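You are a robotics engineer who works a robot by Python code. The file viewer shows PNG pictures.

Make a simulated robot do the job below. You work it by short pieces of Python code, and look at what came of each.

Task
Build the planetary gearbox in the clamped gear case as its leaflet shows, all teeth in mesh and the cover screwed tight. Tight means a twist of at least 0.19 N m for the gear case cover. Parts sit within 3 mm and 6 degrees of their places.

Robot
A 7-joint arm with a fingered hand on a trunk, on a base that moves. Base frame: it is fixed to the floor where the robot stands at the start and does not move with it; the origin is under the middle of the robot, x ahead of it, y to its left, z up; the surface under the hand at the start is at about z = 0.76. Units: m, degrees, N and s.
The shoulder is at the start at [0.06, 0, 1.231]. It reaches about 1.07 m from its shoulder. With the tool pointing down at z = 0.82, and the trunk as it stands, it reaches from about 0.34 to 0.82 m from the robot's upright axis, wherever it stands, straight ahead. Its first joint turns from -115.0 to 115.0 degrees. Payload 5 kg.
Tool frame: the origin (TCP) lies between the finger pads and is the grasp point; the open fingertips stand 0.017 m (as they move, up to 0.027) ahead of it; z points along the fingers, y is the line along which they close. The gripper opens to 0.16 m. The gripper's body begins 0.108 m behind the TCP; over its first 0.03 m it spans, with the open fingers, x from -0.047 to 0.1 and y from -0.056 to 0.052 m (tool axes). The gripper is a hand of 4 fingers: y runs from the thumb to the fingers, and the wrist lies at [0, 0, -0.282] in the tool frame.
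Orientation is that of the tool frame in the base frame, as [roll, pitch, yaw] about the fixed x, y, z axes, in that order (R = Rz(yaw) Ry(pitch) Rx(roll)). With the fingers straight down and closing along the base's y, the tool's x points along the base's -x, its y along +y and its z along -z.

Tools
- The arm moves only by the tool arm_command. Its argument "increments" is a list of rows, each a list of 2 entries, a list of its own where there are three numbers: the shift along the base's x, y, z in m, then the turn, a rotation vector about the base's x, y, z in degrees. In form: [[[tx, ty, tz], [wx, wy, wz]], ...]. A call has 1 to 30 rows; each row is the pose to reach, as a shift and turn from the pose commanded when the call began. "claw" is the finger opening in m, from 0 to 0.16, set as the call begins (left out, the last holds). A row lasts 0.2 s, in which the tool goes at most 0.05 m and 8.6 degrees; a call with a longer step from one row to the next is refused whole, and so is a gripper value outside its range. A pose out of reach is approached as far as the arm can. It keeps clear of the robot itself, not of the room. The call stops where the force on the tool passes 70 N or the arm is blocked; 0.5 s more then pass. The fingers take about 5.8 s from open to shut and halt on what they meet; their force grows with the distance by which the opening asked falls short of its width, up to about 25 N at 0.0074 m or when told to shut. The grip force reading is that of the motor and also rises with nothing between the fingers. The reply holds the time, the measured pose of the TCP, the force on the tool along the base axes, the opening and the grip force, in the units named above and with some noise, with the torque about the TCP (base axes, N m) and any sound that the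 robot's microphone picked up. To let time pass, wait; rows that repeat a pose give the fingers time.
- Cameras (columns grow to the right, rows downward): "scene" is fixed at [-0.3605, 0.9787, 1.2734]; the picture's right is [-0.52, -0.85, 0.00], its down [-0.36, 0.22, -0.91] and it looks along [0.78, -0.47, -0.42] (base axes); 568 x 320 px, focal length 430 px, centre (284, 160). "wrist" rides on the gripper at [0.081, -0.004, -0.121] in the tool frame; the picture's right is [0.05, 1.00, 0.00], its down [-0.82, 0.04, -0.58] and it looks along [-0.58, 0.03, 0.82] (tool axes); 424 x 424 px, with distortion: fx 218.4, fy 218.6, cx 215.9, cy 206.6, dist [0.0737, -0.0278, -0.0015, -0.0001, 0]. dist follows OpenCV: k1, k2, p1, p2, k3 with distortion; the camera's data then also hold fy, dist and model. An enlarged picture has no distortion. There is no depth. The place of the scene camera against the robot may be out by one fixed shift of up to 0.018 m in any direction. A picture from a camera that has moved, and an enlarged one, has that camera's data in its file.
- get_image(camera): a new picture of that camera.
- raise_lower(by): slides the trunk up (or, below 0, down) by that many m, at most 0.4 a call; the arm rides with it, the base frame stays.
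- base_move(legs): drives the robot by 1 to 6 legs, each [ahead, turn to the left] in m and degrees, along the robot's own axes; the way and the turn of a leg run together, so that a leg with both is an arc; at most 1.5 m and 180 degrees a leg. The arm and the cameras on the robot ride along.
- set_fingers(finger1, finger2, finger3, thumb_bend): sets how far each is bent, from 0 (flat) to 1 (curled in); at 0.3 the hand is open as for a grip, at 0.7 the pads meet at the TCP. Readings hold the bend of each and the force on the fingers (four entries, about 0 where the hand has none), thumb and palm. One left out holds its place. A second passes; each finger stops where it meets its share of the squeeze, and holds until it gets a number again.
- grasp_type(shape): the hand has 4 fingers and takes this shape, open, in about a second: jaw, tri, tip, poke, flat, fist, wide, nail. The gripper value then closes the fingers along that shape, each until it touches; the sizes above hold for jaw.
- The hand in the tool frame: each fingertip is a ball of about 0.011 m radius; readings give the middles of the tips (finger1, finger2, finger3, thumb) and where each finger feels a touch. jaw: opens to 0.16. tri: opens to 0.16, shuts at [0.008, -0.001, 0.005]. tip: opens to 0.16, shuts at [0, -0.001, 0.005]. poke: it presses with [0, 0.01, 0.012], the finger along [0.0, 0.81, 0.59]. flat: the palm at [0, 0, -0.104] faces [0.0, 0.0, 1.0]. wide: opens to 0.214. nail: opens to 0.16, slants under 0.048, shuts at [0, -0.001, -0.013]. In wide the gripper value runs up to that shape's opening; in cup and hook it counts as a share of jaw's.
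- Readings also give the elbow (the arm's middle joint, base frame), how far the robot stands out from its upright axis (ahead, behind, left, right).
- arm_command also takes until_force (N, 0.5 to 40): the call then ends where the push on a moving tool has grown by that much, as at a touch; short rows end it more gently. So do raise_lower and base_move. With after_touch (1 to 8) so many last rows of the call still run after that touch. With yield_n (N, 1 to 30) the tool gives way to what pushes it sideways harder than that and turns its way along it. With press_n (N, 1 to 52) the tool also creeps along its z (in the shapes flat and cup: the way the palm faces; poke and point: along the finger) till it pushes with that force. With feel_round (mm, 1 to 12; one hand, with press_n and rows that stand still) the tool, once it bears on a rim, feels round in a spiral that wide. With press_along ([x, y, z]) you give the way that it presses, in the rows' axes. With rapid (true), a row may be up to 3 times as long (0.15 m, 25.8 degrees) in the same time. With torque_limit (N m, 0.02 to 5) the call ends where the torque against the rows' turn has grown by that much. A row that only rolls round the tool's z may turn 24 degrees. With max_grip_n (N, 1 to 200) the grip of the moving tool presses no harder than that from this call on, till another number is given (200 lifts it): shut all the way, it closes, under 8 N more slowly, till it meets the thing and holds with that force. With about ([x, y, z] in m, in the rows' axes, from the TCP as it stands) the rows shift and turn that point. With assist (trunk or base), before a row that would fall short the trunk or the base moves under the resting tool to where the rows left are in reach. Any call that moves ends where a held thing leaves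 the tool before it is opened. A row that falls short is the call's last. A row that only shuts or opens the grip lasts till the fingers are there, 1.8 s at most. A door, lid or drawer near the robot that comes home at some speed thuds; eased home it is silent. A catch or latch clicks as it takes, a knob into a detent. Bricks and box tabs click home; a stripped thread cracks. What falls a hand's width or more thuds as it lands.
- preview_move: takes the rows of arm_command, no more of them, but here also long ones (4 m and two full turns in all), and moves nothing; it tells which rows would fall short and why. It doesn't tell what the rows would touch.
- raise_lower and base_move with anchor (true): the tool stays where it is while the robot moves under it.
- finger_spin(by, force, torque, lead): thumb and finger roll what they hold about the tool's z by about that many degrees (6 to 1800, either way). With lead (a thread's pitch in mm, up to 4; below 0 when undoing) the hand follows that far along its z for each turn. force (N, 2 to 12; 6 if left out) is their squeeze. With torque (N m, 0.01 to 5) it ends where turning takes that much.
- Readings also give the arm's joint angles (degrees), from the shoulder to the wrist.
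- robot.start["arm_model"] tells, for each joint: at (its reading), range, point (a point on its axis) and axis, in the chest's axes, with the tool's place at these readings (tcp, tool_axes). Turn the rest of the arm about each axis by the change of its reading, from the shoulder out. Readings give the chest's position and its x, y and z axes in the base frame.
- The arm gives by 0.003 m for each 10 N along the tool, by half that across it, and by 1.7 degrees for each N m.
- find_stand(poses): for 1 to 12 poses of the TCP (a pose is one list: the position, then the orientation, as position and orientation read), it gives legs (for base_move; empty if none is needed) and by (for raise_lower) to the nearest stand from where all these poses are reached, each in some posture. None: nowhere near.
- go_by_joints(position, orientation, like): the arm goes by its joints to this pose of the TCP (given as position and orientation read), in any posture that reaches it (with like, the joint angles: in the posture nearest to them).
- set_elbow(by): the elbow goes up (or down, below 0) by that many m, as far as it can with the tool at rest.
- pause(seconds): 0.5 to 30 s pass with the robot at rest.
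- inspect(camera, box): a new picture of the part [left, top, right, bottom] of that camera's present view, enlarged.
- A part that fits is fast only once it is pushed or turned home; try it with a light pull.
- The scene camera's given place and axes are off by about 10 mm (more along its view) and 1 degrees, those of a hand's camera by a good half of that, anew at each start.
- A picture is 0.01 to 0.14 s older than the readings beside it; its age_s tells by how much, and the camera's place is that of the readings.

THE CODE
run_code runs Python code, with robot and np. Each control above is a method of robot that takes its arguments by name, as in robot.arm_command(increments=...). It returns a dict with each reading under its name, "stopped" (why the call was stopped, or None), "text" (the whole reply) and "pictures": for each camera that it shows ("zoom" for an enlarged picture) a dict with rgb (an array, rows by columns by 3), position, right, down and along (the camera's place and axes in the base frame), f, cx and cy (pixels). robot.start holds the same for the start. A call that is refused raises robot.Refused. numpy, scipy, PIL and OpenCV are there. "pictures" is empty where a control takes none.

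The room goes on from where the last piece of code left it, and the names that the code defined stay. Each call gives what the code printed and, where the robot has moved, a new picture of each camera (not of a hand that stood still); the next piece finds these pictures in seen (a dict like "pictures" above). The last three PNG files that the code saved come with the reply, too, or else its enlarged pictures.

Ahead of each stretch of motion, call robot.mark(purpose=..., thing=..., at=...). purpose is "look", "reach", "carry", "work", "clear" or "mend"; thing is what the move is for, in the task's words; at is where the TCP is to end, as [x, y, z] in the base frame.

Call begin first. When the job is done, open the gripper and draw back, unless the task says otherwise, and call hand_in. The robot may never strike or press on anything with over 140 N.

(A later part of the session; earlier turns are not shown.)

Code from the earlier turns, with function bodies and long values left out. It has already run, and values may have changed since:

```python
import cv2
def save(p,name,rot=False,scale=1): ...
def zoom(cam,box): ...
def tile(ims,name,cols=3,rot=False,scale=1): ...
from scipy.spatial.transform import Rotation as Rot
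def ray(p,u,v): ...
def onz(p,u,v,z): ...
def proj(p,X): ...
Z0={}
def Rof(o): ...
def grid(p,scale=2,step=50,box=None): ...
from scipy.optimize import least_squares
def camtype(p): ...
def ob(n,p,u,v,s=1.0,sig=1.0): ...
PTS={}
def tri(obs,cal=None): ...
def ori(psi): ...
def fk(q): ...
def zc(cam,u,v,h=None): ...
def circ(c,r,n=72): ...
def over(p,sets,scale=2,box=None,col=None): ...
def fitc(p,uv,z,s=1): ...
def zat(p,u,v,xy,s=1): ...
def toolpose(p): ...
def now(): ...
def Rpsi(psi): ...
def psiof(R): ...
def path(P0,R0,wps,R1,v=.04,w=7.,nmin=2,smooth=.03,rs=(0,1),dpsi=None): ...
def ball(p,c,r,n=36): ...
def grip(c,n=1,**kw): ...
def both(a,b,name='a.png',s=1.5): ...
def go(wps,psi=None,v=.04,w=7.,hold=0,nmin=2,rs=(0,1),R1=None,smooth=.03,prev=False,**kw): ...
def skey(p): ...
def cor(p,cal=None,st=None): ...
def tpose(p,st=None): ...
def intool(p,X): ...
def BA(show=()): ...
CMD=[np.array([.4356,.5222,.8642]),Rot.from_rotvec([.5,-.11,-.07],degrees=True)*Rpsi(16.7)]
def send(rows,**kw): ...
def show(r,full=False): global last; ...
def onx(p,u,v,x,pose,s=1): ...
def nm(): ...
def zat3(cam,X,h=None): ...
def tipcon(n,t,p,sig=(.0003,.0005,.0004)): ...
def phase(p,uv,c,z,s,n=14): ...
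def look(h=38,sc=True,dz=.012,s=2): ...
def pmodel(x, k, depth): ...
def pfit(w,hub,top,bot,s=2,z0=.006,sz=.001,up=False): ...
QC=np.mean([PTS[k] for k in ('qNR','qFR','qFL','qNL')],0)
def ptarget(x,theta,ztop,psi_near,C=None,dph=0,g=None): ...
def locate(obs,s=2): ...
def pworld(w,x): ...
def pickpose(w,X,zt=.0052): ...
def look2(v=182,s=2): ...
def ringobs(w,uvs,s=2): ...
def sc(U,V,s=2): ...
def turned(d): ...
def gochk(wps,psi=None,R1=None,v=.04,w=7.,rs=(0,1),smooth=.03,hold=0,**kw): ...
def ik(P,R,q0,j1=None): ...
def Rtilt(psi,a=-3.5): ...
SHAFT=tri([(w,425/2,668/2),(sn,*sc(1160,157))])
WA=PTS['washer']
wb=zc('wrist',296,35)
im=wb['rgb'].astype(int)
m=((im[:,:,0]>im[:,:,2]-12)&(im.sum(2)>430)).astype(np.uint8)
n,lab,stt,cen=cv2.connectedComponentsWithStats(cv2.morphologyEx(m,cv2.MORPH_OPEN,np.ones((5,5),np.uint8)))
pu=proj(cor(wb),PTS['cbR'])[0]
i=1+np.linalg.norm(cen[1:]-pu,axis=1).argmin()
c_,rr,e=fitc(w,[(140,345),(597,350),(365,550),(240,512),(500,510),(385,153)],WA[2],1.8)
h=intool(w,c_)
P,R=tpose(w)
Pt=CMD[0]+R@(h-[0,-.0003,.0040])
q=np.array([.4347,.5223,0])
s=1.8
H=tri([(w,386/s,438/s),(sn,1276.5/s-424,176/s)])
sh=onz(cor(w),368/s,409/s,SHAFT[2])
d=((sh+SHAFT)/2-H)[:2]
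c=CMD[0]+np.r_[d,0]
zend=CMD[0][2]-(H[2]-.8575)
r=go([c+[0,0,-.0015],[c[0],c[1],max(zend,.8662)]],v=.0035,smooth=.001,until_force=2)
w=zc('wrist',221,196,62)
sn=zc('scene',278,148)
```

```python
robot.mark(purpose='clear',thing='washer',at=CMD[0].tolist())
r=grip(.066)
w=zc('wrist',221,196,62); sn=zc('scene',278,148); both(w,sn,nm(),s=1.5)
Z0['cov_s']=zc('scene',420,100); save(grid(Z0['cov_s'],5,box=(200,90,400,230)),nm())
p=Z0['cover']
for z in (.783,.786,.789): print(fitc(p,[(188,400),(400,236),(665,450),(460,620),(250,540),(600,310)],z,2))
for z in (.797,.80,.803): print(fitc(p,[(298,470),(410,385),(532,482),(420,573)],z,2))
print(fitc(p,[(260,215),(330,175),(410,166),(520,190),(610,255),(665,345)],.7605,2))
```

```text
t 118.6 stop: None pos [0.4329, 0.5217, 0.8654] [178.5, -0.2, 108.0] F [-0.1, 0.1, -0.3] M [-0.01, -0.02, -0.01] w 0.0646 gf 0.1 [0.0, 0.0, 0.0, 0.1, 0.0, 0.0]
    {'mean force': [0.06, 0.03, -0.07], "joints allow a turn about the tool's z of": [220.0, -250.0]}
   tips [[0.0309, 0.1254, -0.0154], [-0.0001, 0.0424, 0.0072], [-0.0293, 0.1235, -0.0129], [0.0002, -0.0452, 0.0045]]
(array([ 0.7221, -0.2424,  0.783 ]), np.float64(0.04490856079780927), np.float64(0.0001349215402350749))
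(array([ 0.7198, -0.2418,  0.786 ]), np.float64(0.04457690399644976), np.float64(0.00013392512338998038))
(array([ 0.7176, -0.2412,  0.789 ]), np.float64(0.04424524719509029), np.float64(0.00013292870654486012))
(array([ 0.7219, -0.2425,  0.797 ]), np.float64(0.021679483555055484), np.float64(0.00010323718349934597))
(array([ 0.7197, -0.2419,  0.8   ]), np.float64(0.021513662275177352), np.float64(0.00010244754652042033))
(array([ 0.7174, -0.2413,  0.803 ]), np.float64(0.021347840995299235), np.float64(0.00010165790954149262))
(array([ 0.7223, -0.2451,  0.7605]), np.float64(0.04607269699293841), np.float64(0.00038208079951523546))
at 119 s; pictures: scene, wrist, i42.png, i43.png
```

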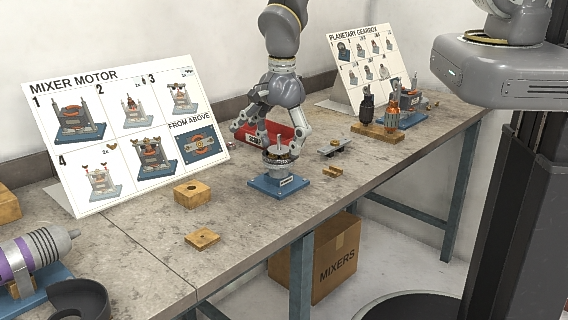

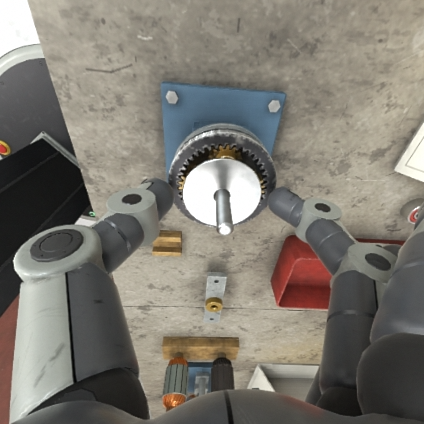

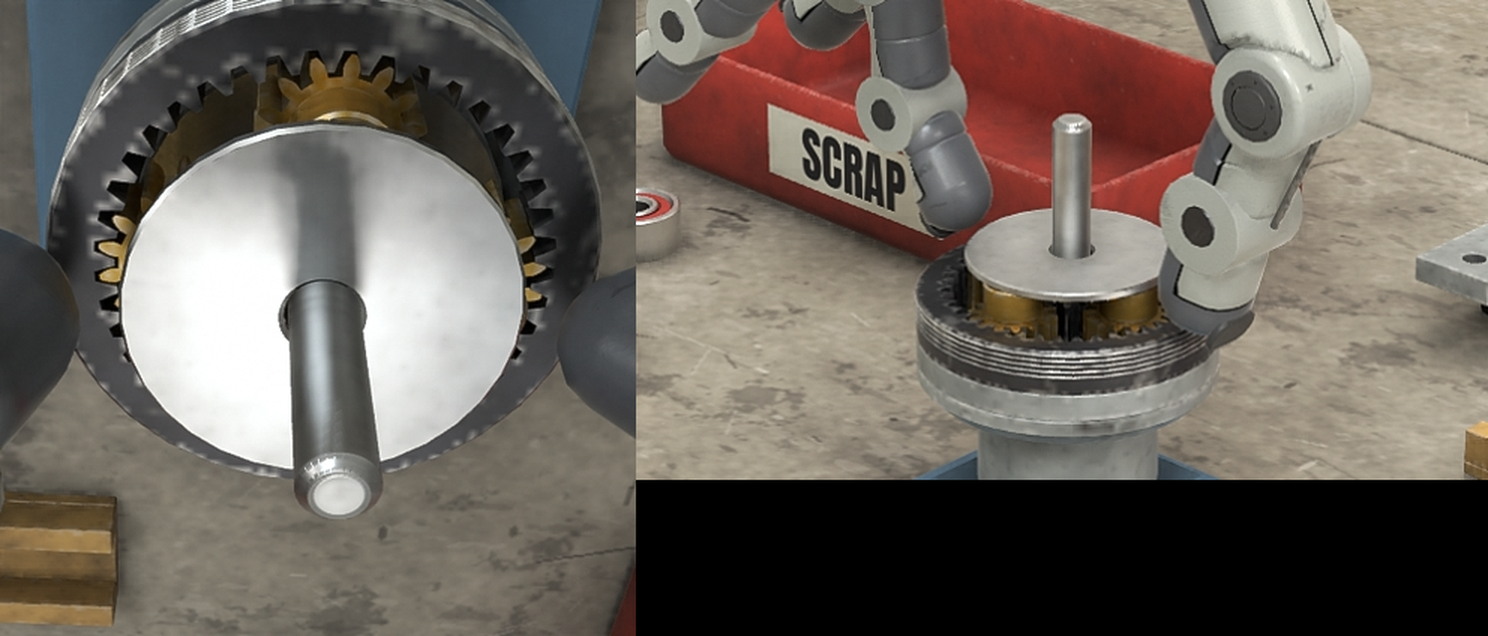

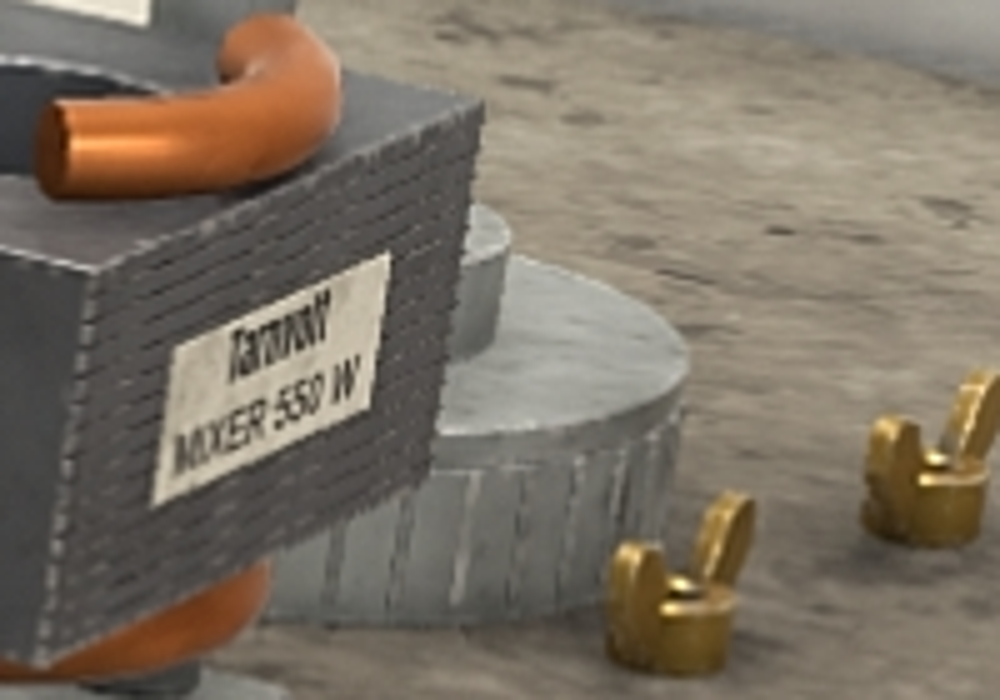

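```python
COV=np.array([.7205,-.242,.785])
robot.mark(purpose='reach',thing='gear case cover',at=[COV[0],COV[1],0.783])
c=CMD[0]
r=gochk([[c[0],c[1],.945],[.56,.18,.975],[COV[0]-.001,COV[1],.965],[COV[0]-.001,COV[1],.93]],15,v=.045,smooth=.03,rs=(.08,.9),claw=.11)
show(robot.grasp_type(shape='jaw'))
r=gochk([[COV[0]-.001,COV[1],.825]],15,v=.022,claw=.108,hold=1)
w=zc('wrist',221,180,80); sn=zc('scene',420,95); both(w,sn,nm(),s=1.8); print(r['fingertips'])
```

```text
t 123.7 stop: None pos [0.7204, -0.2407, 0.9286] [179.6, -0.1, -165.1] F [-0.1, 0.0, -0.5] M [0.04, 0.03, 0.0] w 0.1079 gf 0.0 [0.0, 0.0, 0.0, 0.0, 0.0, 0.0]
    {"joints allow a turn about the tool's z of": [360.0, -10.0]}
   cmd [ 0.7195 -0.242   0.93  ] psi 15.0 meas err mm [ 1.8  1.  -1.4] rot err [ 0.25  0.14 -0.37] q [96.3, 65.7, 3.9, 51.4, -24.7, 74.6, -162.2]
t 124.6 stop: None pos [0.7204, -0.2408, 0.9289] [179.6, -0.1, -165.1] F [-0.7, 0.5, -0.2] M [-0.05, 0.0, -0.01] w 0.1588 gf 0.0 [0.1, 0.1, 0.0, 0.0, 0.0, 0.0]
t 126.6 stop: None pos [0.7196, -0.2424, 0.8236] [179.6, -0.1, -165.1] F [0.3, -0.5, -0.2] M [0.02, -0.02, -0.02] w 0.1073 gf 0.0 [0.0, 0.1, 0.1, 0.1, 0.1, 0.1]
    {"joints allow a turn about the tool's z of": [360.0, -20.0]}
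   cmd [ 0.7195 -0.242   0.825 ] psi 15.0 meas err mm [ 0.1 -0.4 -1.4] rot err [ 0.15  0.27 -0.35] q [96.3, 76.2, 4.2, 46.6, -23.2, 67.6, -159.5]
[[0.0289, 0.0637, 0.0056], [0.0002, 0.0638, 0.0061], [-0.0299, 0.064, 0.0066], [0.0002, -0.067, 0.0038]]
at 127 s; pictures: scene, wrist, i44.png
```

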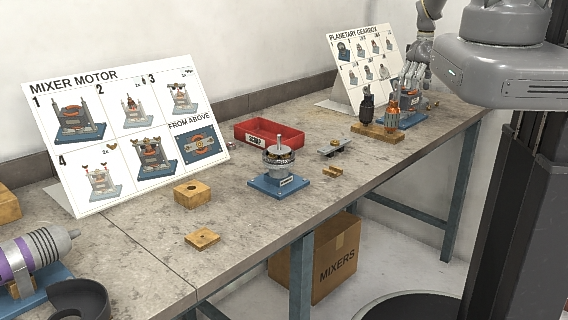

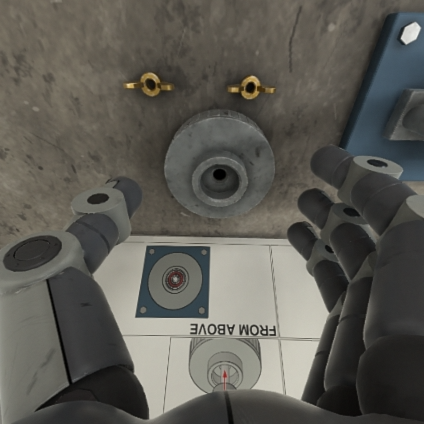

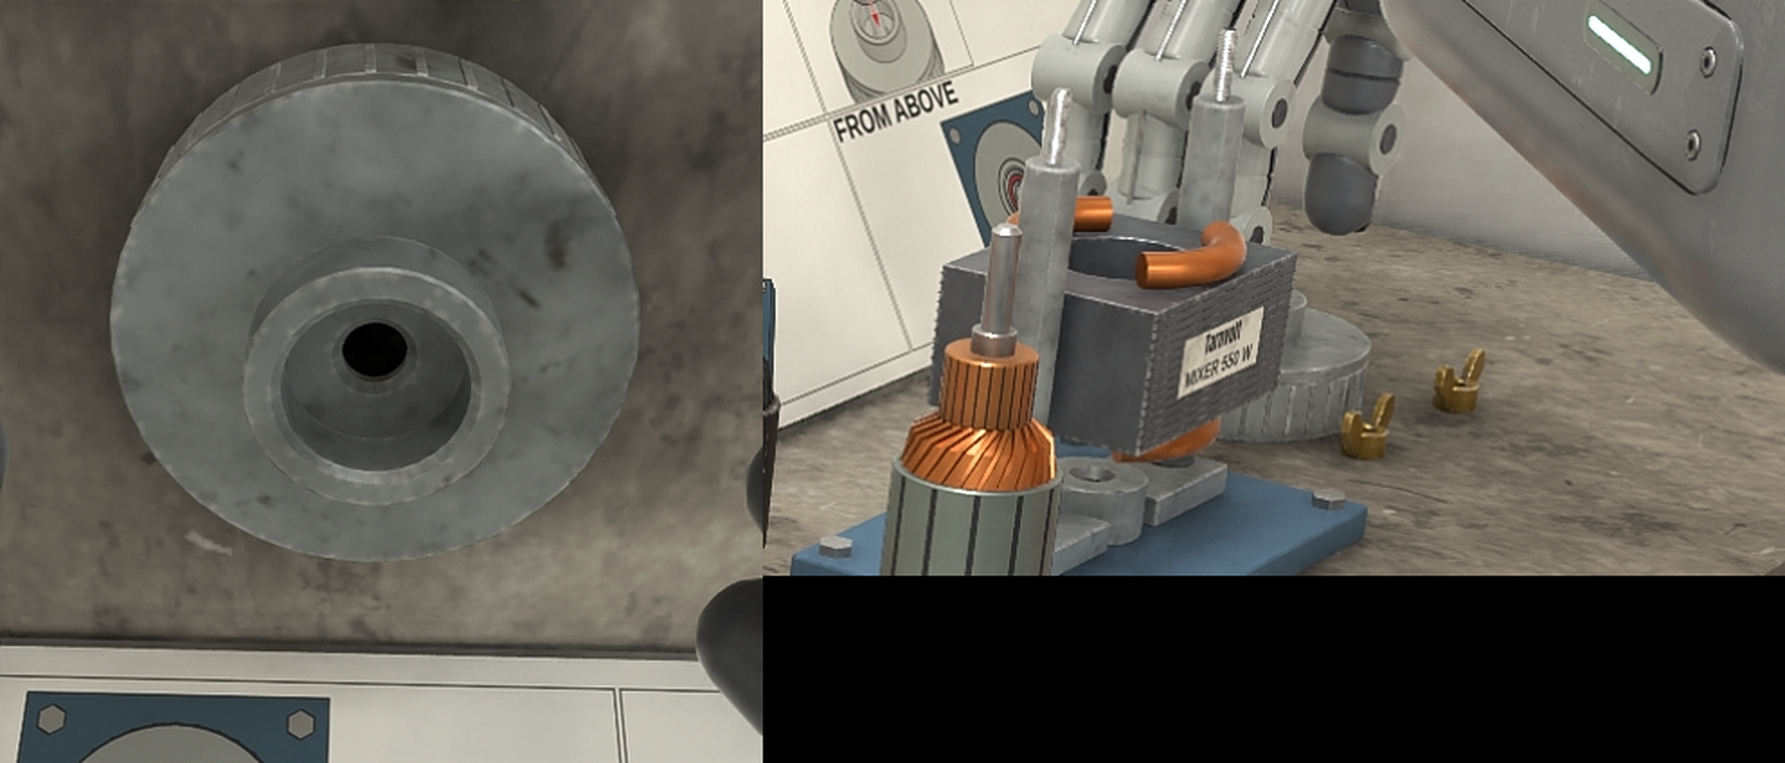

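```python
s=1.8; ZC={'w':w}
top_=[(110,318),(372,82),(640,320),(375,562),(190,490),(560,492)]
for z in (.784,.786,.788): print('top',fitc(w,top_,z,s))
for z in (.798,.80,.802): print('boss',fitc(w,[(243,385),(376,267),(510,388),(376,504)],z,s))
print('pocket',fitc(w,[(281,385),(376,298),(471,386),(376,470)],.7985,s))
for z in (.784,.786,.788): print('hole',fitc(w,[(333,353),(415,353),(374,392),(374,315)],z,s),'floor edge',onz(cor(w),376/s,438/s,z))
print('bottom near',onz(cor(w),372/s,43/s,.7605))
print('scene: bottom',onz(cor(Z0['cov_s']),200+430/5,90+627/5,.7605)); b=onz(cor(Z0['cov_s']),200+430/5,90+627/5,.7605); print(zat(Z0['cov_s'],200+450/5,90+435/5,b))
print(tpose(w)[0])
```

```text
top (array([ 0.7193, -0.243 ,  0.784 ]), np.float64(0.044660998099470786), np.float64(0.0002530658786457528))
top (array([ 0.7183, -0.2433,  0.786 ]), np.float64(0.04410858924986916), np.float64(0.0002499357239952415))
top (array([ 0.7173, -0.2437,  0.788 ]), np.float64(0.04355618040026753), np.float64(0.0002468055693447658))
boss (array([ 0.719 , -0.2431,  0.798 ]), np.float64(0.021374835064405278), np.float64(9.023778942041338e-05))
boss (array([ 0.718 , -0.2435,  0.8   ]), np.float64(0.021085390326458557), np.float64(8.901584533370377e-05))
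boss (array([ 0.7169, -0.2439,  0.802 ]), np.float64(0.020795945588511867), np.float64(8.779390124697548e-05))
pocket (array([ 0.7178, -0.2436,  0.7985]), np.float64(0.015260080961837948), np.float64(0.00019745533488036197))
hole (array([ 0.7192, -0.2433,  0.784 ]), np.float64(0.007153386917740269), np.float64(0.00015260974904078654)) floor edge [ 0.7349 -0.2377  0.784 ]
hole (array([ 0.7182, -0.2437,  0.786 ]), np.float64(0.007064907161215737), np.float64(0.00015072212942878198)) floor edge [ 0.7337 -0.2381  0.786 ]
hole (array([ 0.7172, -0.244 ,  0.788 ]), np.float64(0.006976427404691189), np.float64(0.00014883450981674842)) floor edge [ 0.7326 -0.2385  0.788 ]
bottom near [ 0.6766 -0.2576  0.7605]
scene: bottom [ 0.6793 -0.2241  0.7605]
[ 0.6801 -0.2234  0.7849]
[ 0.7196 -0.2424  0.8236]
at 127 s; pictures: none, as the robot has not moved
```

```python
r=go([CMD[0][0]-.0003,CMD[0][1]-.0004,.7838],v=.012,until_force=3,claw=.102)
assert not r['stopped']
r=grip(0,n=3,max_grip_n=12)
w=zc('wrist',221,200,90); sn=zc('scene',420,95); both(w,sn,nm(),s=1.6)
```

```text
t 128.8 stop: None pos [0.7205, -0.2426, 0.7839] [179.6, -0.1, -165.1] F [-0.4, -0.6, -0.6] M [-0.01, -0.01, 0.0] w 0.1013 gf 0.0 [0.1, 0.1, 0.0, 0.0, 0.0, 0.0]
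    {"joints allow a turn about the tool's z of": [360.0, -20.0]}
   cmd [ 0.7192 -0.2424  0.7838] psi 15.0 meas err mm [ 1.1 -0.5 -0.2] rot err [ 0.06  0.14 -0.26] q [96.2, 81.4, 4.2, 42.3, -23.1, 66.5, -159.4]
t 131.1 stop: None pos [0.7207, -0.2428, 0.7835] [179.6, -0.1, -165.1] F [0.9, -0.5, -1.1] M [0.04, 0.02, -0.01] w 0.0764 gf 12.5 [3.8, 3.7, 3.8, 0.0, 12.1, 0.0]
    {'mean force': [-0.17, 0.08, -0.07], 'touch': [[0.0246, 0.0364, 0.0052], [0.0004, 0.0429, 0.0065], [-0.0254, 0.0347, 0.0058], [-0.0001, -0.0453, 0.0035]], "joints allow a turn about the tool's z of": [360.0, -20.0]}
   tips [[0.0294, 0.0435, 0.0064], [0.0002, 0.0513, 0.0061], [-0.0296, 0.0406, 0.0055], [0.0007, -0.0544, 0.0036]]
at 131 s; pictures: scene, wrist, i45.png
```

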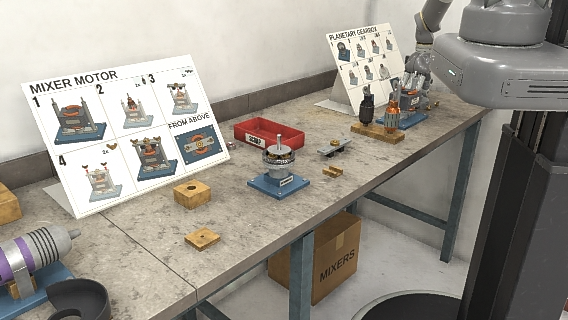

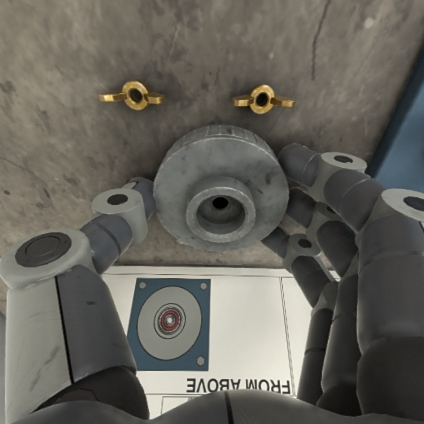

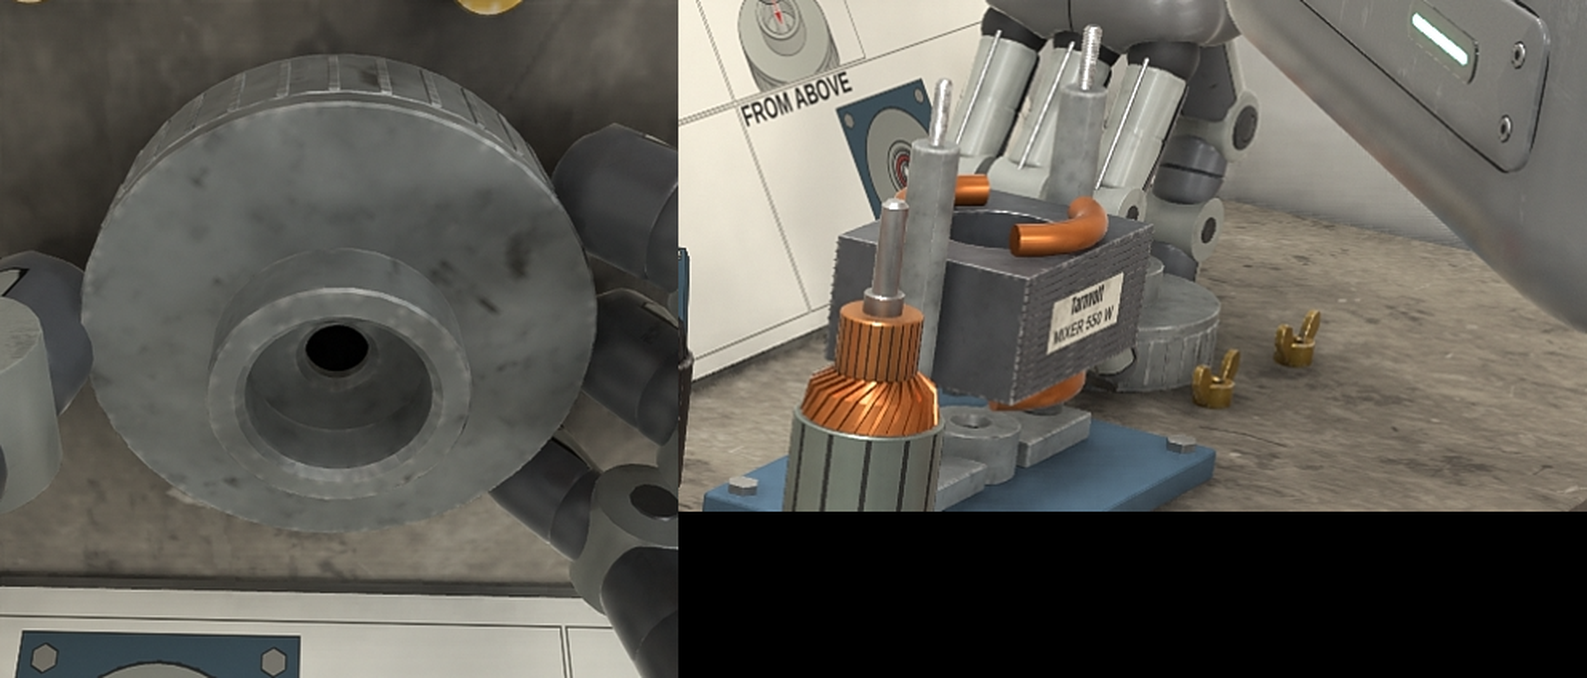

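```python
ZC['g']=w
robot.mark(purpose='carry',thing='gear case cover',at=[QC[0],QC[1],0.865])
c=CMD[0]; q=np.array([.4347,.5225,0])
r=gochk([[c[0],c[1],.99],[.57,.16,.99],[q[0],q[1],.96],[q[0],q[1],.925]],R1=turned(90),v=.044,smooth=.04,rs=(.3,.95),hold=1)
w=zc('wrist',221,185,105); sn=zoom('scene',[215,100,345,190]); both(w,sn,nm(),s=2)
```

```text
t 137.0 stop: None pos [0.4343, 0.5235, 0.9222] [-179.9, -0.1, -75.2] F [-0.5, -0.6, -1.1] M [0.03, 0.03, 0.0] w 0.0763 gf 12.3 [3.9, 3.7, 4.0, 0.0, 12.1, 0.0]
    {'touch': [[0.0251, 0.0355, 0.0062], [-0.0002, 0.0437, 0.0055], [-0.0248, 0.0341, 0.006], [0.0003, -0.0452, 0.0041]], "joints allow a turn about the tool's z of": [360.0, -60.0]}
   cmd [0.4347 0.5225 0.925 ] psi 105.0 meas err mm [ 0.5  0.3 -2.4] rot err [-0.11 -0.09 -0.29] q [33.5, 33.0, 26.7, 125.3, -39.8, 32.6, -129.0]
at 137 s; pictures: scene, wrist, i46.png
```

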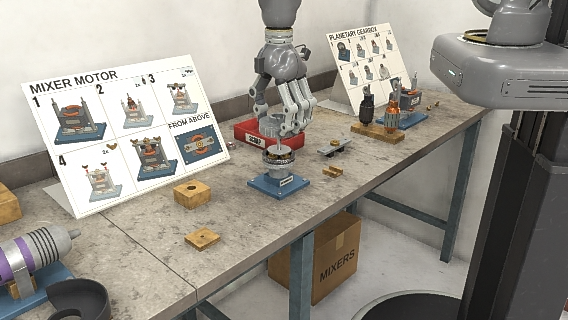

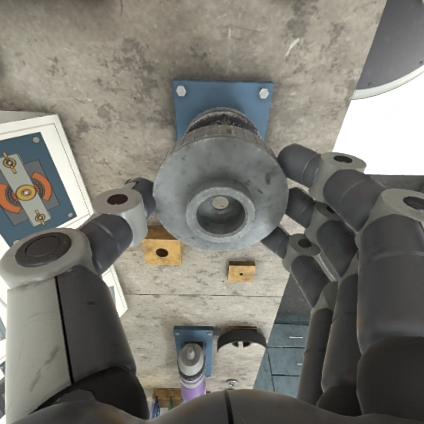

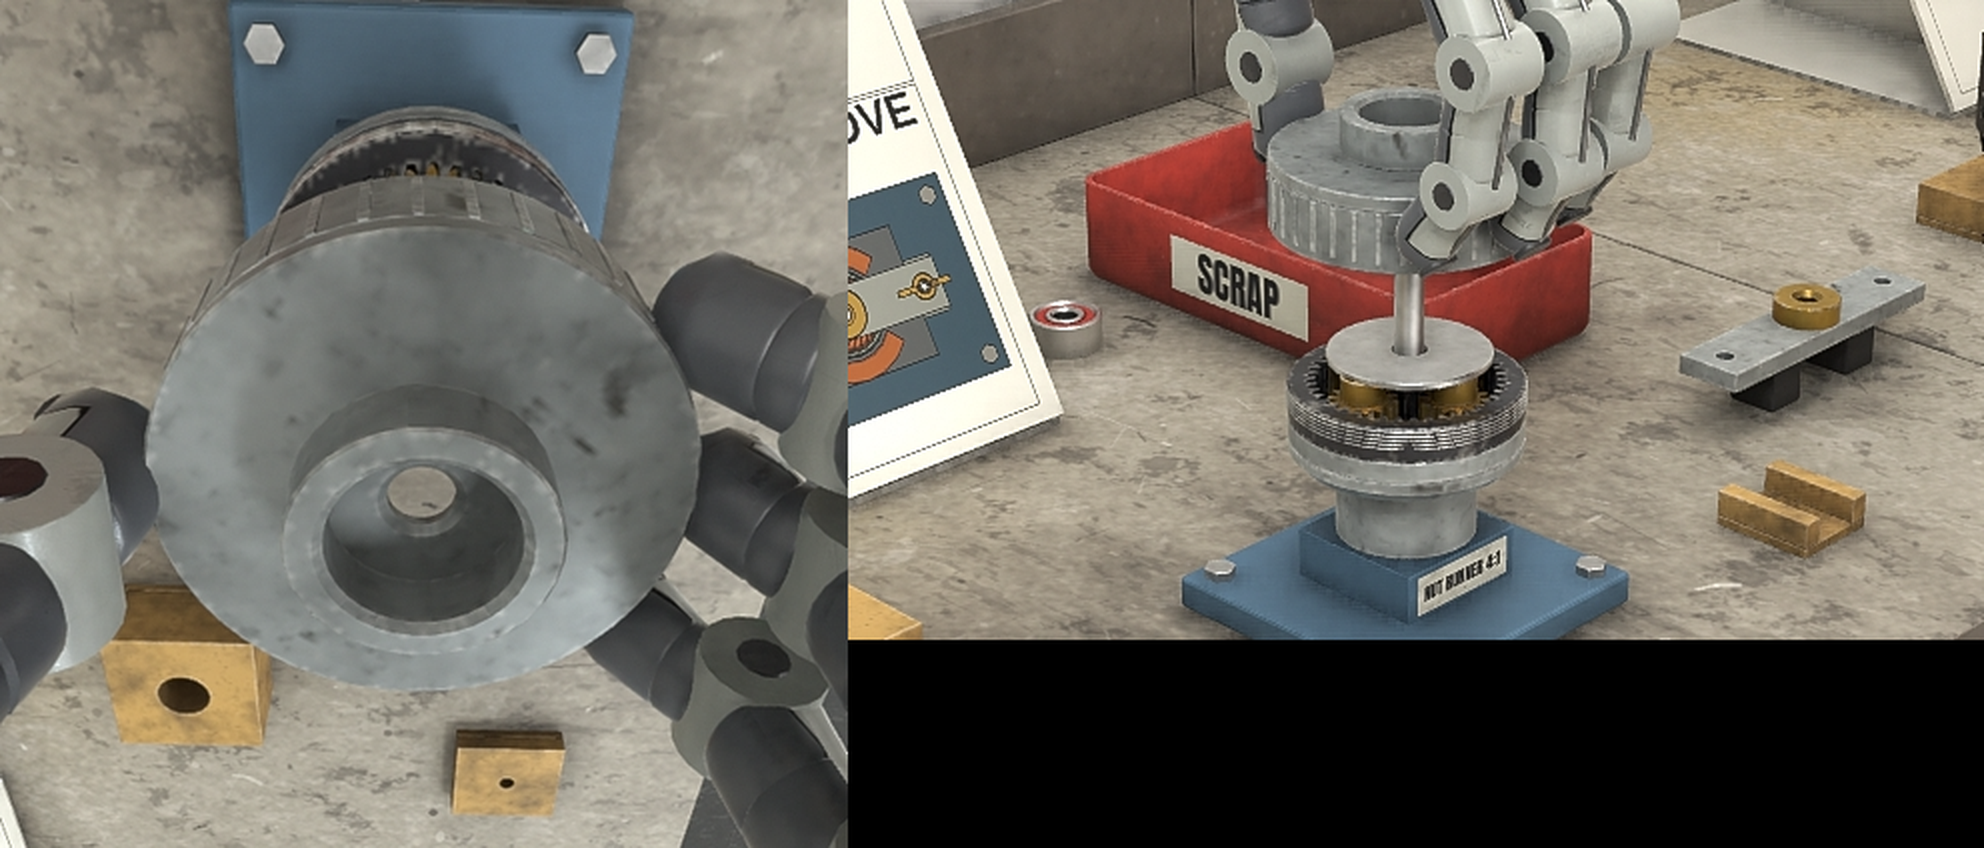

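```python
CC=(PTS['cbL']+PTS['cbR'])/2; cbF=2*CC-PTS['cbN']
locate([(w,cbF,(264,45)),(w,'cbR',(597,54))])
P,R=tpose(w)
for dz in (0,.001):
    print(fitc(w,[(145,445),(430,223),(700,465),(420,691),(230,628),(615,625)],P[2]+dz,2),fitc(w,[(283,535),(425,427),(567,543),(425,650)],P[2]+dz+.0135,2))
print(CC,SHAFT,P)
sn=zc('scene',278,135); c_=fitc(w,[(145,445),(430,223),(700,465),(420,691),(230,628),(615,625)],P[2]+.0005,2)[0]
save(over(sn,[circ(c_,.0447),circ(c_+[0,0,.0135],.0214,36),circ(c_-[0,0,.0235],.0452),circ(SHAFT-[0,0,.025],.005,12)],3,box=(150,0,430,300)),nm())
```

```text
station [ 0.4  0.6  0.2  1.  -0.6 -0.4] res [-0.9 -0.2  0.3  0.8] tool-CMD mm [ 1.94  0.29 -1.78]
(array([0.4368, 0.524 , 0.9232]), np.float64(0.04550696880072637), np.float64(0.00017189419780840455)) (array([0.4364, 0.5237, 0.9367]), np.float64(0.021585804070133992), np.float64(0.00010238426838236624))
(array([0.4371, 0.5233, 0.9242]), np.float64(0.04513372152063467), np.float64(0.0001704843249145058)) (array([0.4367, 0.523 , 0.9377]), np.float64(0.02138671301862397), np.float64(0.00010143995370295229))
[0.4352 0.5229 0.7765] [0.4348 0.5225 0.8947] [0.4366 0.5228 0.9232]
at 137 s; pictures: i47.png
```

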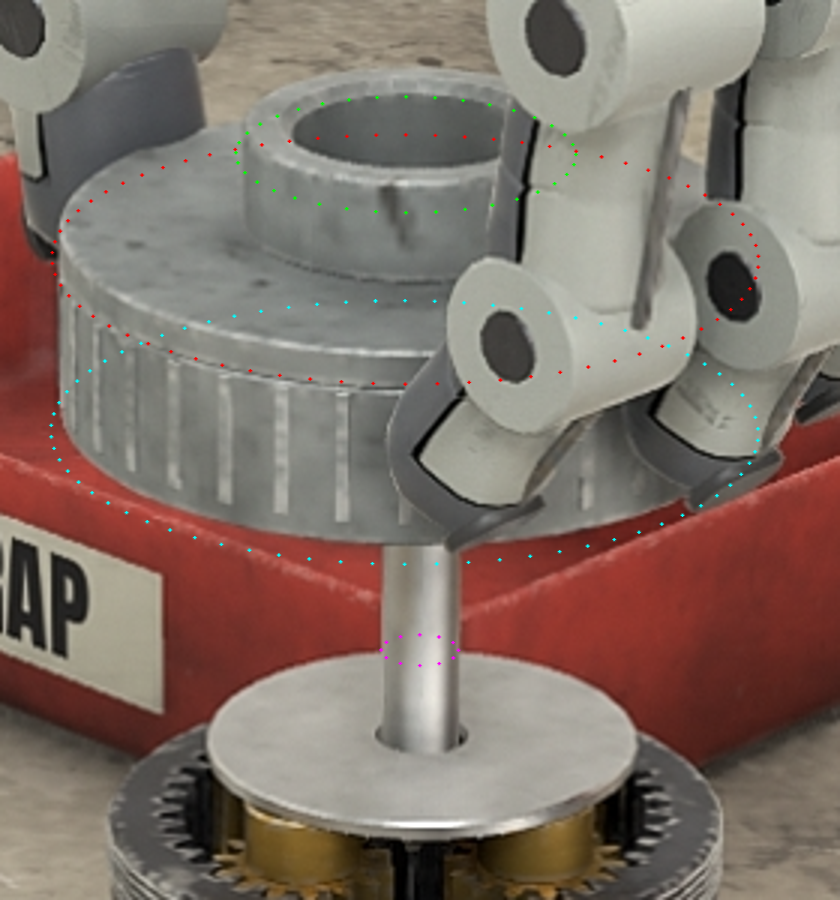

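```python
def rimres(p,uv,c,n,r):
    out=[]
    for u,v in uv:
        o,d=ray(cor(p),u,v); X=o+d*((c-o)@n)/(d@n); e=X-c; Y=c+e/np.linalg.norm(e)*r
        tt=np.cross(n,e); a,b=proj(cor(p),[Y,Y+tt*.01]); tv_=(b-a)/np.linalg.norm(b-a); q_=np.array([u,v])-a
        out.append(tv_[0]*q_[1]-tv_[1]*q_[0])
    return out
S3=lambda L:[(150+u/3,v/3) for u,v in L]; W2=lambda L:[(u/2,v/2) for u,v in L]
def res(x):
    c=x[:3];n=np.array([x[3],x[4],1]);n/=np.linalg.norm(n)
    return np.r_[rimres(w,W2([(145,445),(430,223),(700,465),(420,691),(230,628),(615,625)]),c,n,x[5]),rimres(sn,S3([(58,240),(100,178),(200,132),(100,295),(200,333),(300,349),(400,353)]),c,n,x[5]),
      rimres(w,W2([(283,535),(425,427),(567,543),(425,650)]),c+n*x[6],n,x[7]),rimres(sn,S3([(240,125),(400,68),(400,180),(300,167),(300,82),(480,174)]),c+n*x[6],n,x[7]),
      rimres(sn,S3([(61,420),(130,488),(250,529),(380,544),(550,533)]),c-n*x[8],n,x[9]),rimres(w,W2([(430,175),(330,190),(530,196)]),c-n*x[8],n,x[9])]
so=least_squares(res,[.437,.522,.927,0,0,.0445,.0135,.021,.024,.045],x_scale=.001);print(so.x,np.round(so.fun,1),np.sqrt(np.diag(np.linalg.inv(so.jac.T@so.jac))))
CV=so.x; print(intool(w,CV[:3])*1e3,R[:,2])
```

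```text
[ 0.4377  0.522   0.9263  0.0012 -0.0042  0.0445  0.0142  0.0212  0.0244  0.0445] [-1.5  0.4 -0.5 -0.5 -0.6 -0.3  1.6  0.2  1.8  1.8  0.6 -0.5 -1.6 -2.3  1.4  1.5 -3.1  2.2  0.7 -0.8  0.2  0.7 -1.6  1.2 -0.1  0.4  0.3 -0.5 -0.6
 -0.4  0. ] [0.0001 0.0001 0.0002 0.0043 0.0056 0.0001 0.0003 0.0001 0.0003 0.0002]
[ 0.9863 -0.793  -3.096 ] [ 0.0022 -0.0008 -1.    ]
at 137 s; pictures: none, as the robot has not moved
```

```python
CVT=intool(w,CV[:3])
c=CMD[0]+[-.0025,.0005,0]
r=go([c+[0,0,-.012],[c[0],c[1],.86]],v=.004,smooth=.004,until_force=3)
w=zc('wrist',221,185,105); sn=zc('scene',278,150); both(w,sn,nm(),s=2)
```

```text
t 141.2 stop: stopped in row 18: the force on the tool changed by as much as was asked; the commanded pose now lies on the row's line, as far along as the tool got pos [0.4331, 0.5236, 0.8652] [179.9, -0.1, -75.2] F [0.4, 0.2, -1.1] M [-0.04, 0.1, -0.01] w 0.0763 gf 11.5 [4.5, 3.8, 4.1, 0.0, 12.2, 0.1]
    {'touch': [[0.0245, 0.0362, 0.0057], [-0.0008, 0.0425, 0.0053], [-0.0249, 0.0331, 0.0058], [-0.0007, -0.0445, 0.0036]], "joints allow a turn about the tool's z of": [360.0, -70.0]}
   cmd [0.4322 0.523  0.8657] psi 105.0 meas err mm [ 0.7 -0.1 -0. ] rot err [-0.16  0.13 -0.25] q [27.7, 40.5, 20.1, 124.1, -43.8, 24.9, -121.2]
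at 141 s; pictures: scene, wrist, i48.png
```

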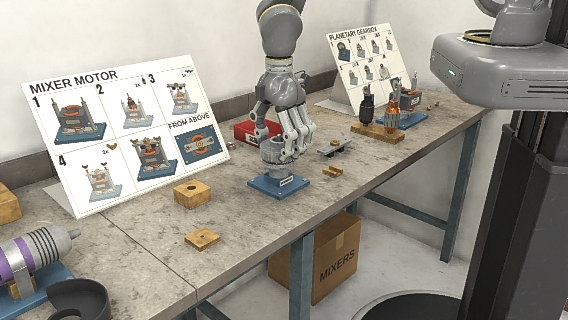

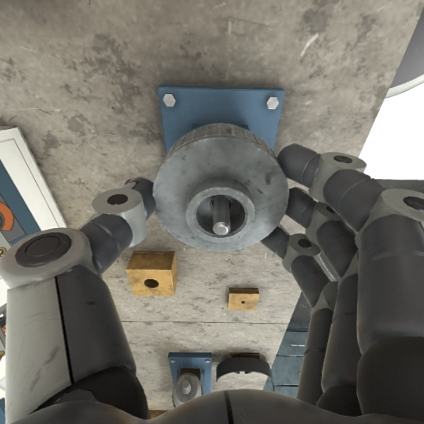

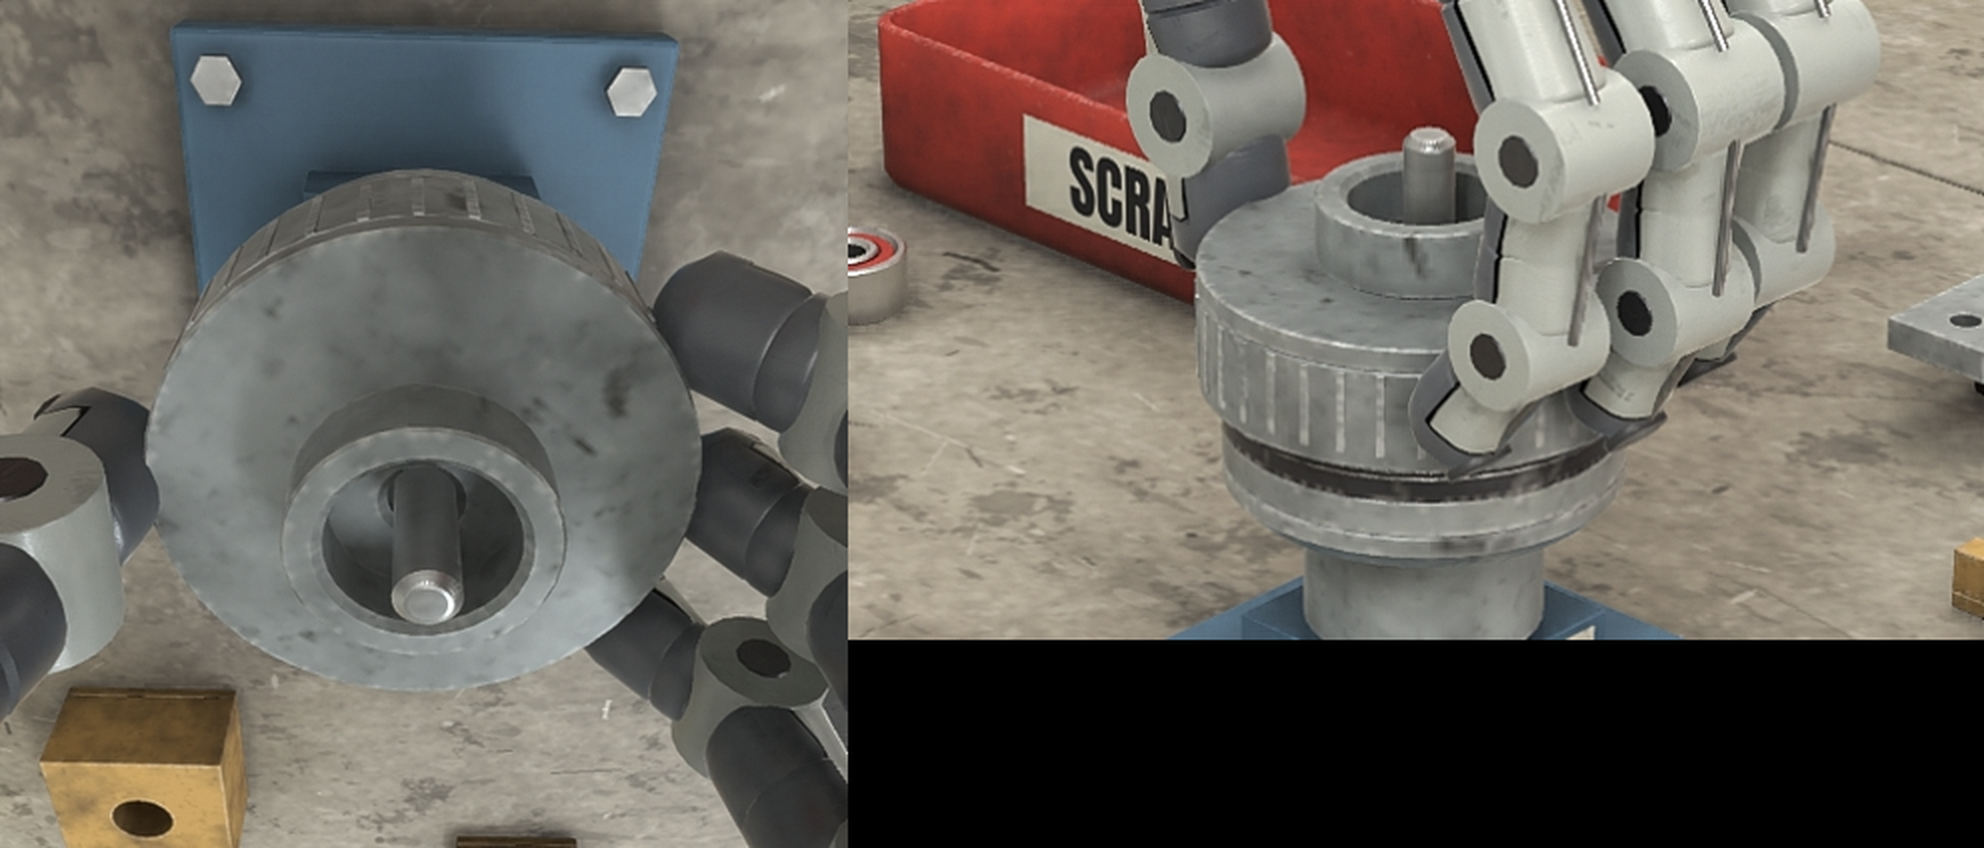

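```python
locate([(w,cbF,(216,80)),(w,'cbR',(632,92))])
P,R=tpose(w); print(P,P+R@CVT,CC,R[:,2],'shaft',onz(cor(w),428/2,605/2,SHAFT[2]))
c_=P+R@CVT
save(over(sn,[circ(c_,.0445),circ(c_+[0,0,.0142],.0212,36),circ(c_-[0,0,.0244],.0445),circ(np.r_[CC[:2],.834],.04)],3,box=(150,50,430,300)),nm())
```

```text
station [ 1.3  0.9  0.   1.2 -1.8 -0.6] res [-0.6 -0.1 -0.8  0.4] tool-CMD mm [2.03 0.28 0.59]
[0.4342 0.5233 0.8663] [0.4352 0.5225 0.8694] [0.4352 0.5229 0.7765] [-0.0004 -0.0016 -0.9999] shaft [0.4343 0.5225 0.8947]
at 141 s; pictures: i49.png
```

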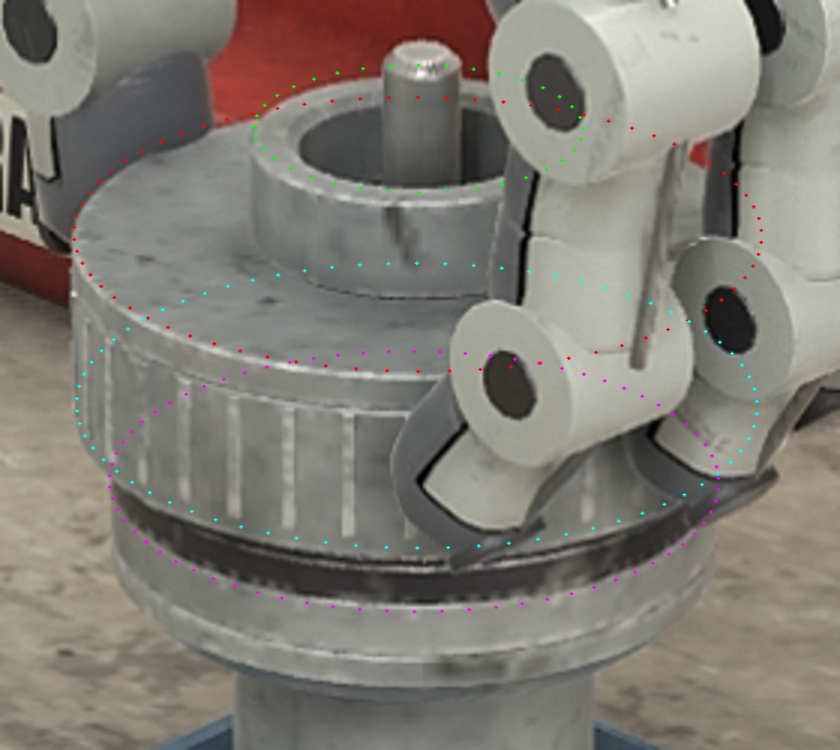

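```python
robot.mark(purpose='work',thing='gear case cover',at=[CC[0],CC[1],0.86])
PSI=105.
def offs(psi): return np.array([np.interp(psi,[-72,15,105],[.0005,.0007,.0018]),np.interp(psi,[-72,15,105],[.0008,.0007,.0003])])
def screw(by,step,dz=0,**kw):
    global PSI
    n=int(np.ceil(abs(by)/step)); rows=[]
    for a in np.linspace(0,by,n+1)[1:]:
        R=Rot.from_euler('z',-a,degrees=True)*CMD[1]
        xy=CC[:2]-R.apply(CVT)[:2]-offs(PSI-a)
        rows.append([[*(xy-CMD[0][:2]),dz*a/by],[0,0,-a]])
    p0=psiof(CMD[1])
    r=send(rows,**kw)
    d=(p0-psiof(CMD[1])+20)%360-20; PSI-=d; print('   turned %.1f PSI %.1f'%(d,PSI)); return r
r=screw(120,5,press_n=3,torque_limit=.15,max_grip_n=7)
w=zc('wrist',221,185,105); sn=zc('scene',278,150); both(w,sn,nm(),s=1.5)
```

```text
t 146.4 stop: None pos [0.4359, 0.5237, 0.8634] [179.8, -0.2, 165.1] F [-3.7, 2.7, -0.1] M [0.03, 0.01, 0.01] w 0.077 gf 7.1 [3.7, 2.5, 2.5, 0.1, 7.2, 0.2]
    {'touch': [[0.0248, 0.036, 0.0074], [0.0001, 0.0427, 0.0057], [-0.0247, 0.0347, 0.0072], [-0.0001, -0.0447, 0.0041]], "joints allow a turn about the tool's z of": [280.0, -190.0]}
   cmd [0.4357 0.5227 0.8637] psi -15.0 meas err mm [ 0.   0.5 -0. ] rot err [ 0.24  0.01 -0.04] q [8.2, 38.5, -2.1, 124.1, -0.1, 20.0, -38.2]
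   turned 120.0 PSI -15.0
at 146 s; pictures: scene, wrist, i50.png
```

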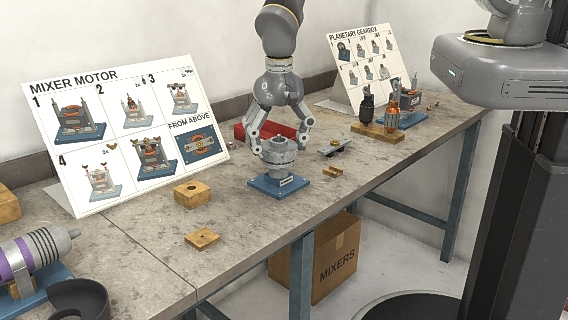

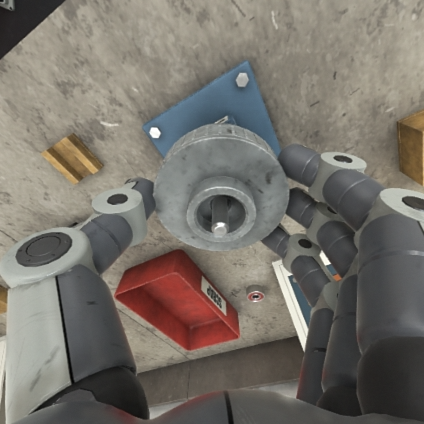

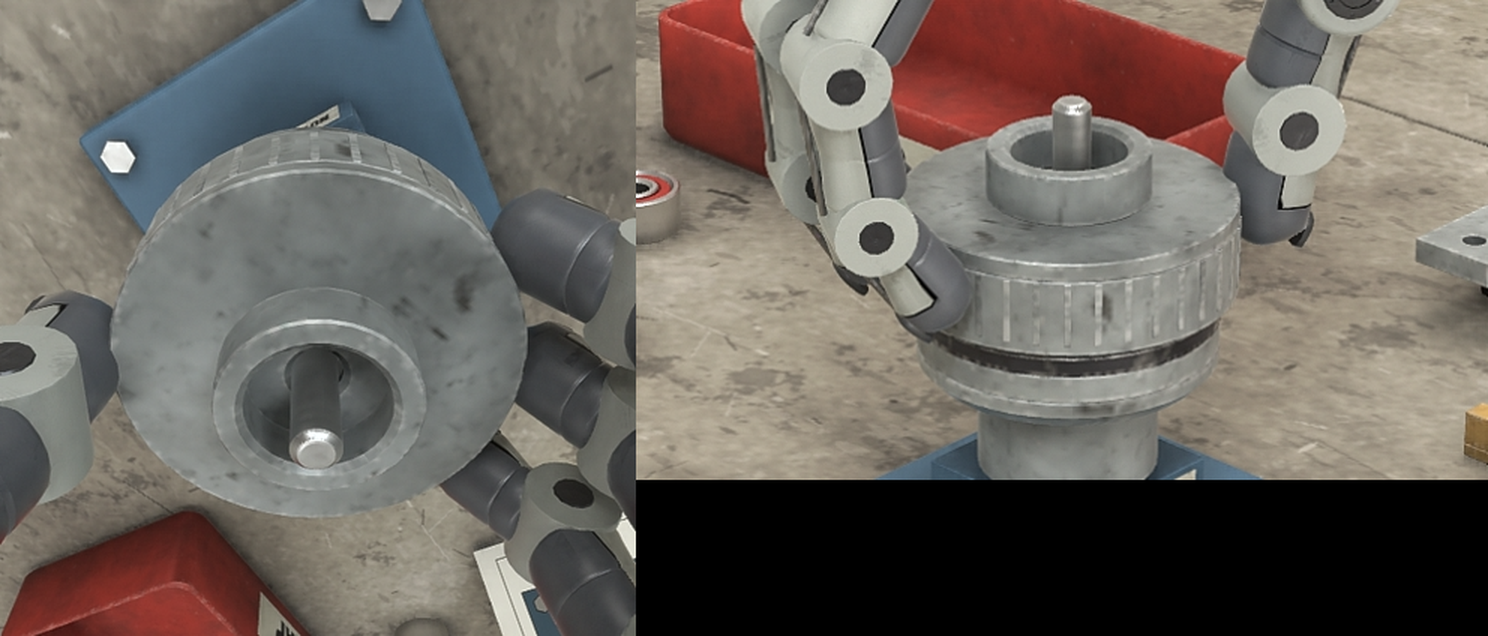

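```python
CC=CC+[-.0007,.0005,0]
r=screw(180,6,press_n=3,torque_limit=.15)
w=zc('wrist',221,185,105); sn=zc('scene',278,150); both(w,sn,nm(),s=1.5)
```

```text
t 152.8 stop: None pos [0.4333, 0.5219, 0.8636] [180.0, -0.2, -15.0] F [-0.8, -1.5, 2.1] M [-0.12, 0.05, 0.06] w 0.0771 gf 6.6 [3.2, 2.7, 3.2, 0.1, 6.9, 0.1]
    {'touch': [[0.0245, 0.0357, 0.0074], [-0.0003, 0.0431, 0.0065], [-0.0252, 0.0348, 0.0073], [0.0001, -0.0452, 0.0047]], "joints allow a turn about the tool's z of": [100.0, -360.0]}
   cmd [0.4328 0.5221 0.8626] psi 165.0 meas err mm [0.5 0.3 0.6] rot err [ 0.   -0.23 -0.13] q [-27.5, 48.7, -41.7, 124.4, 55.4, 38.4, 87.4]
   turned 180.0 PSI -195.0
at 153 s; pictures: scene, wrist, i51.png
```

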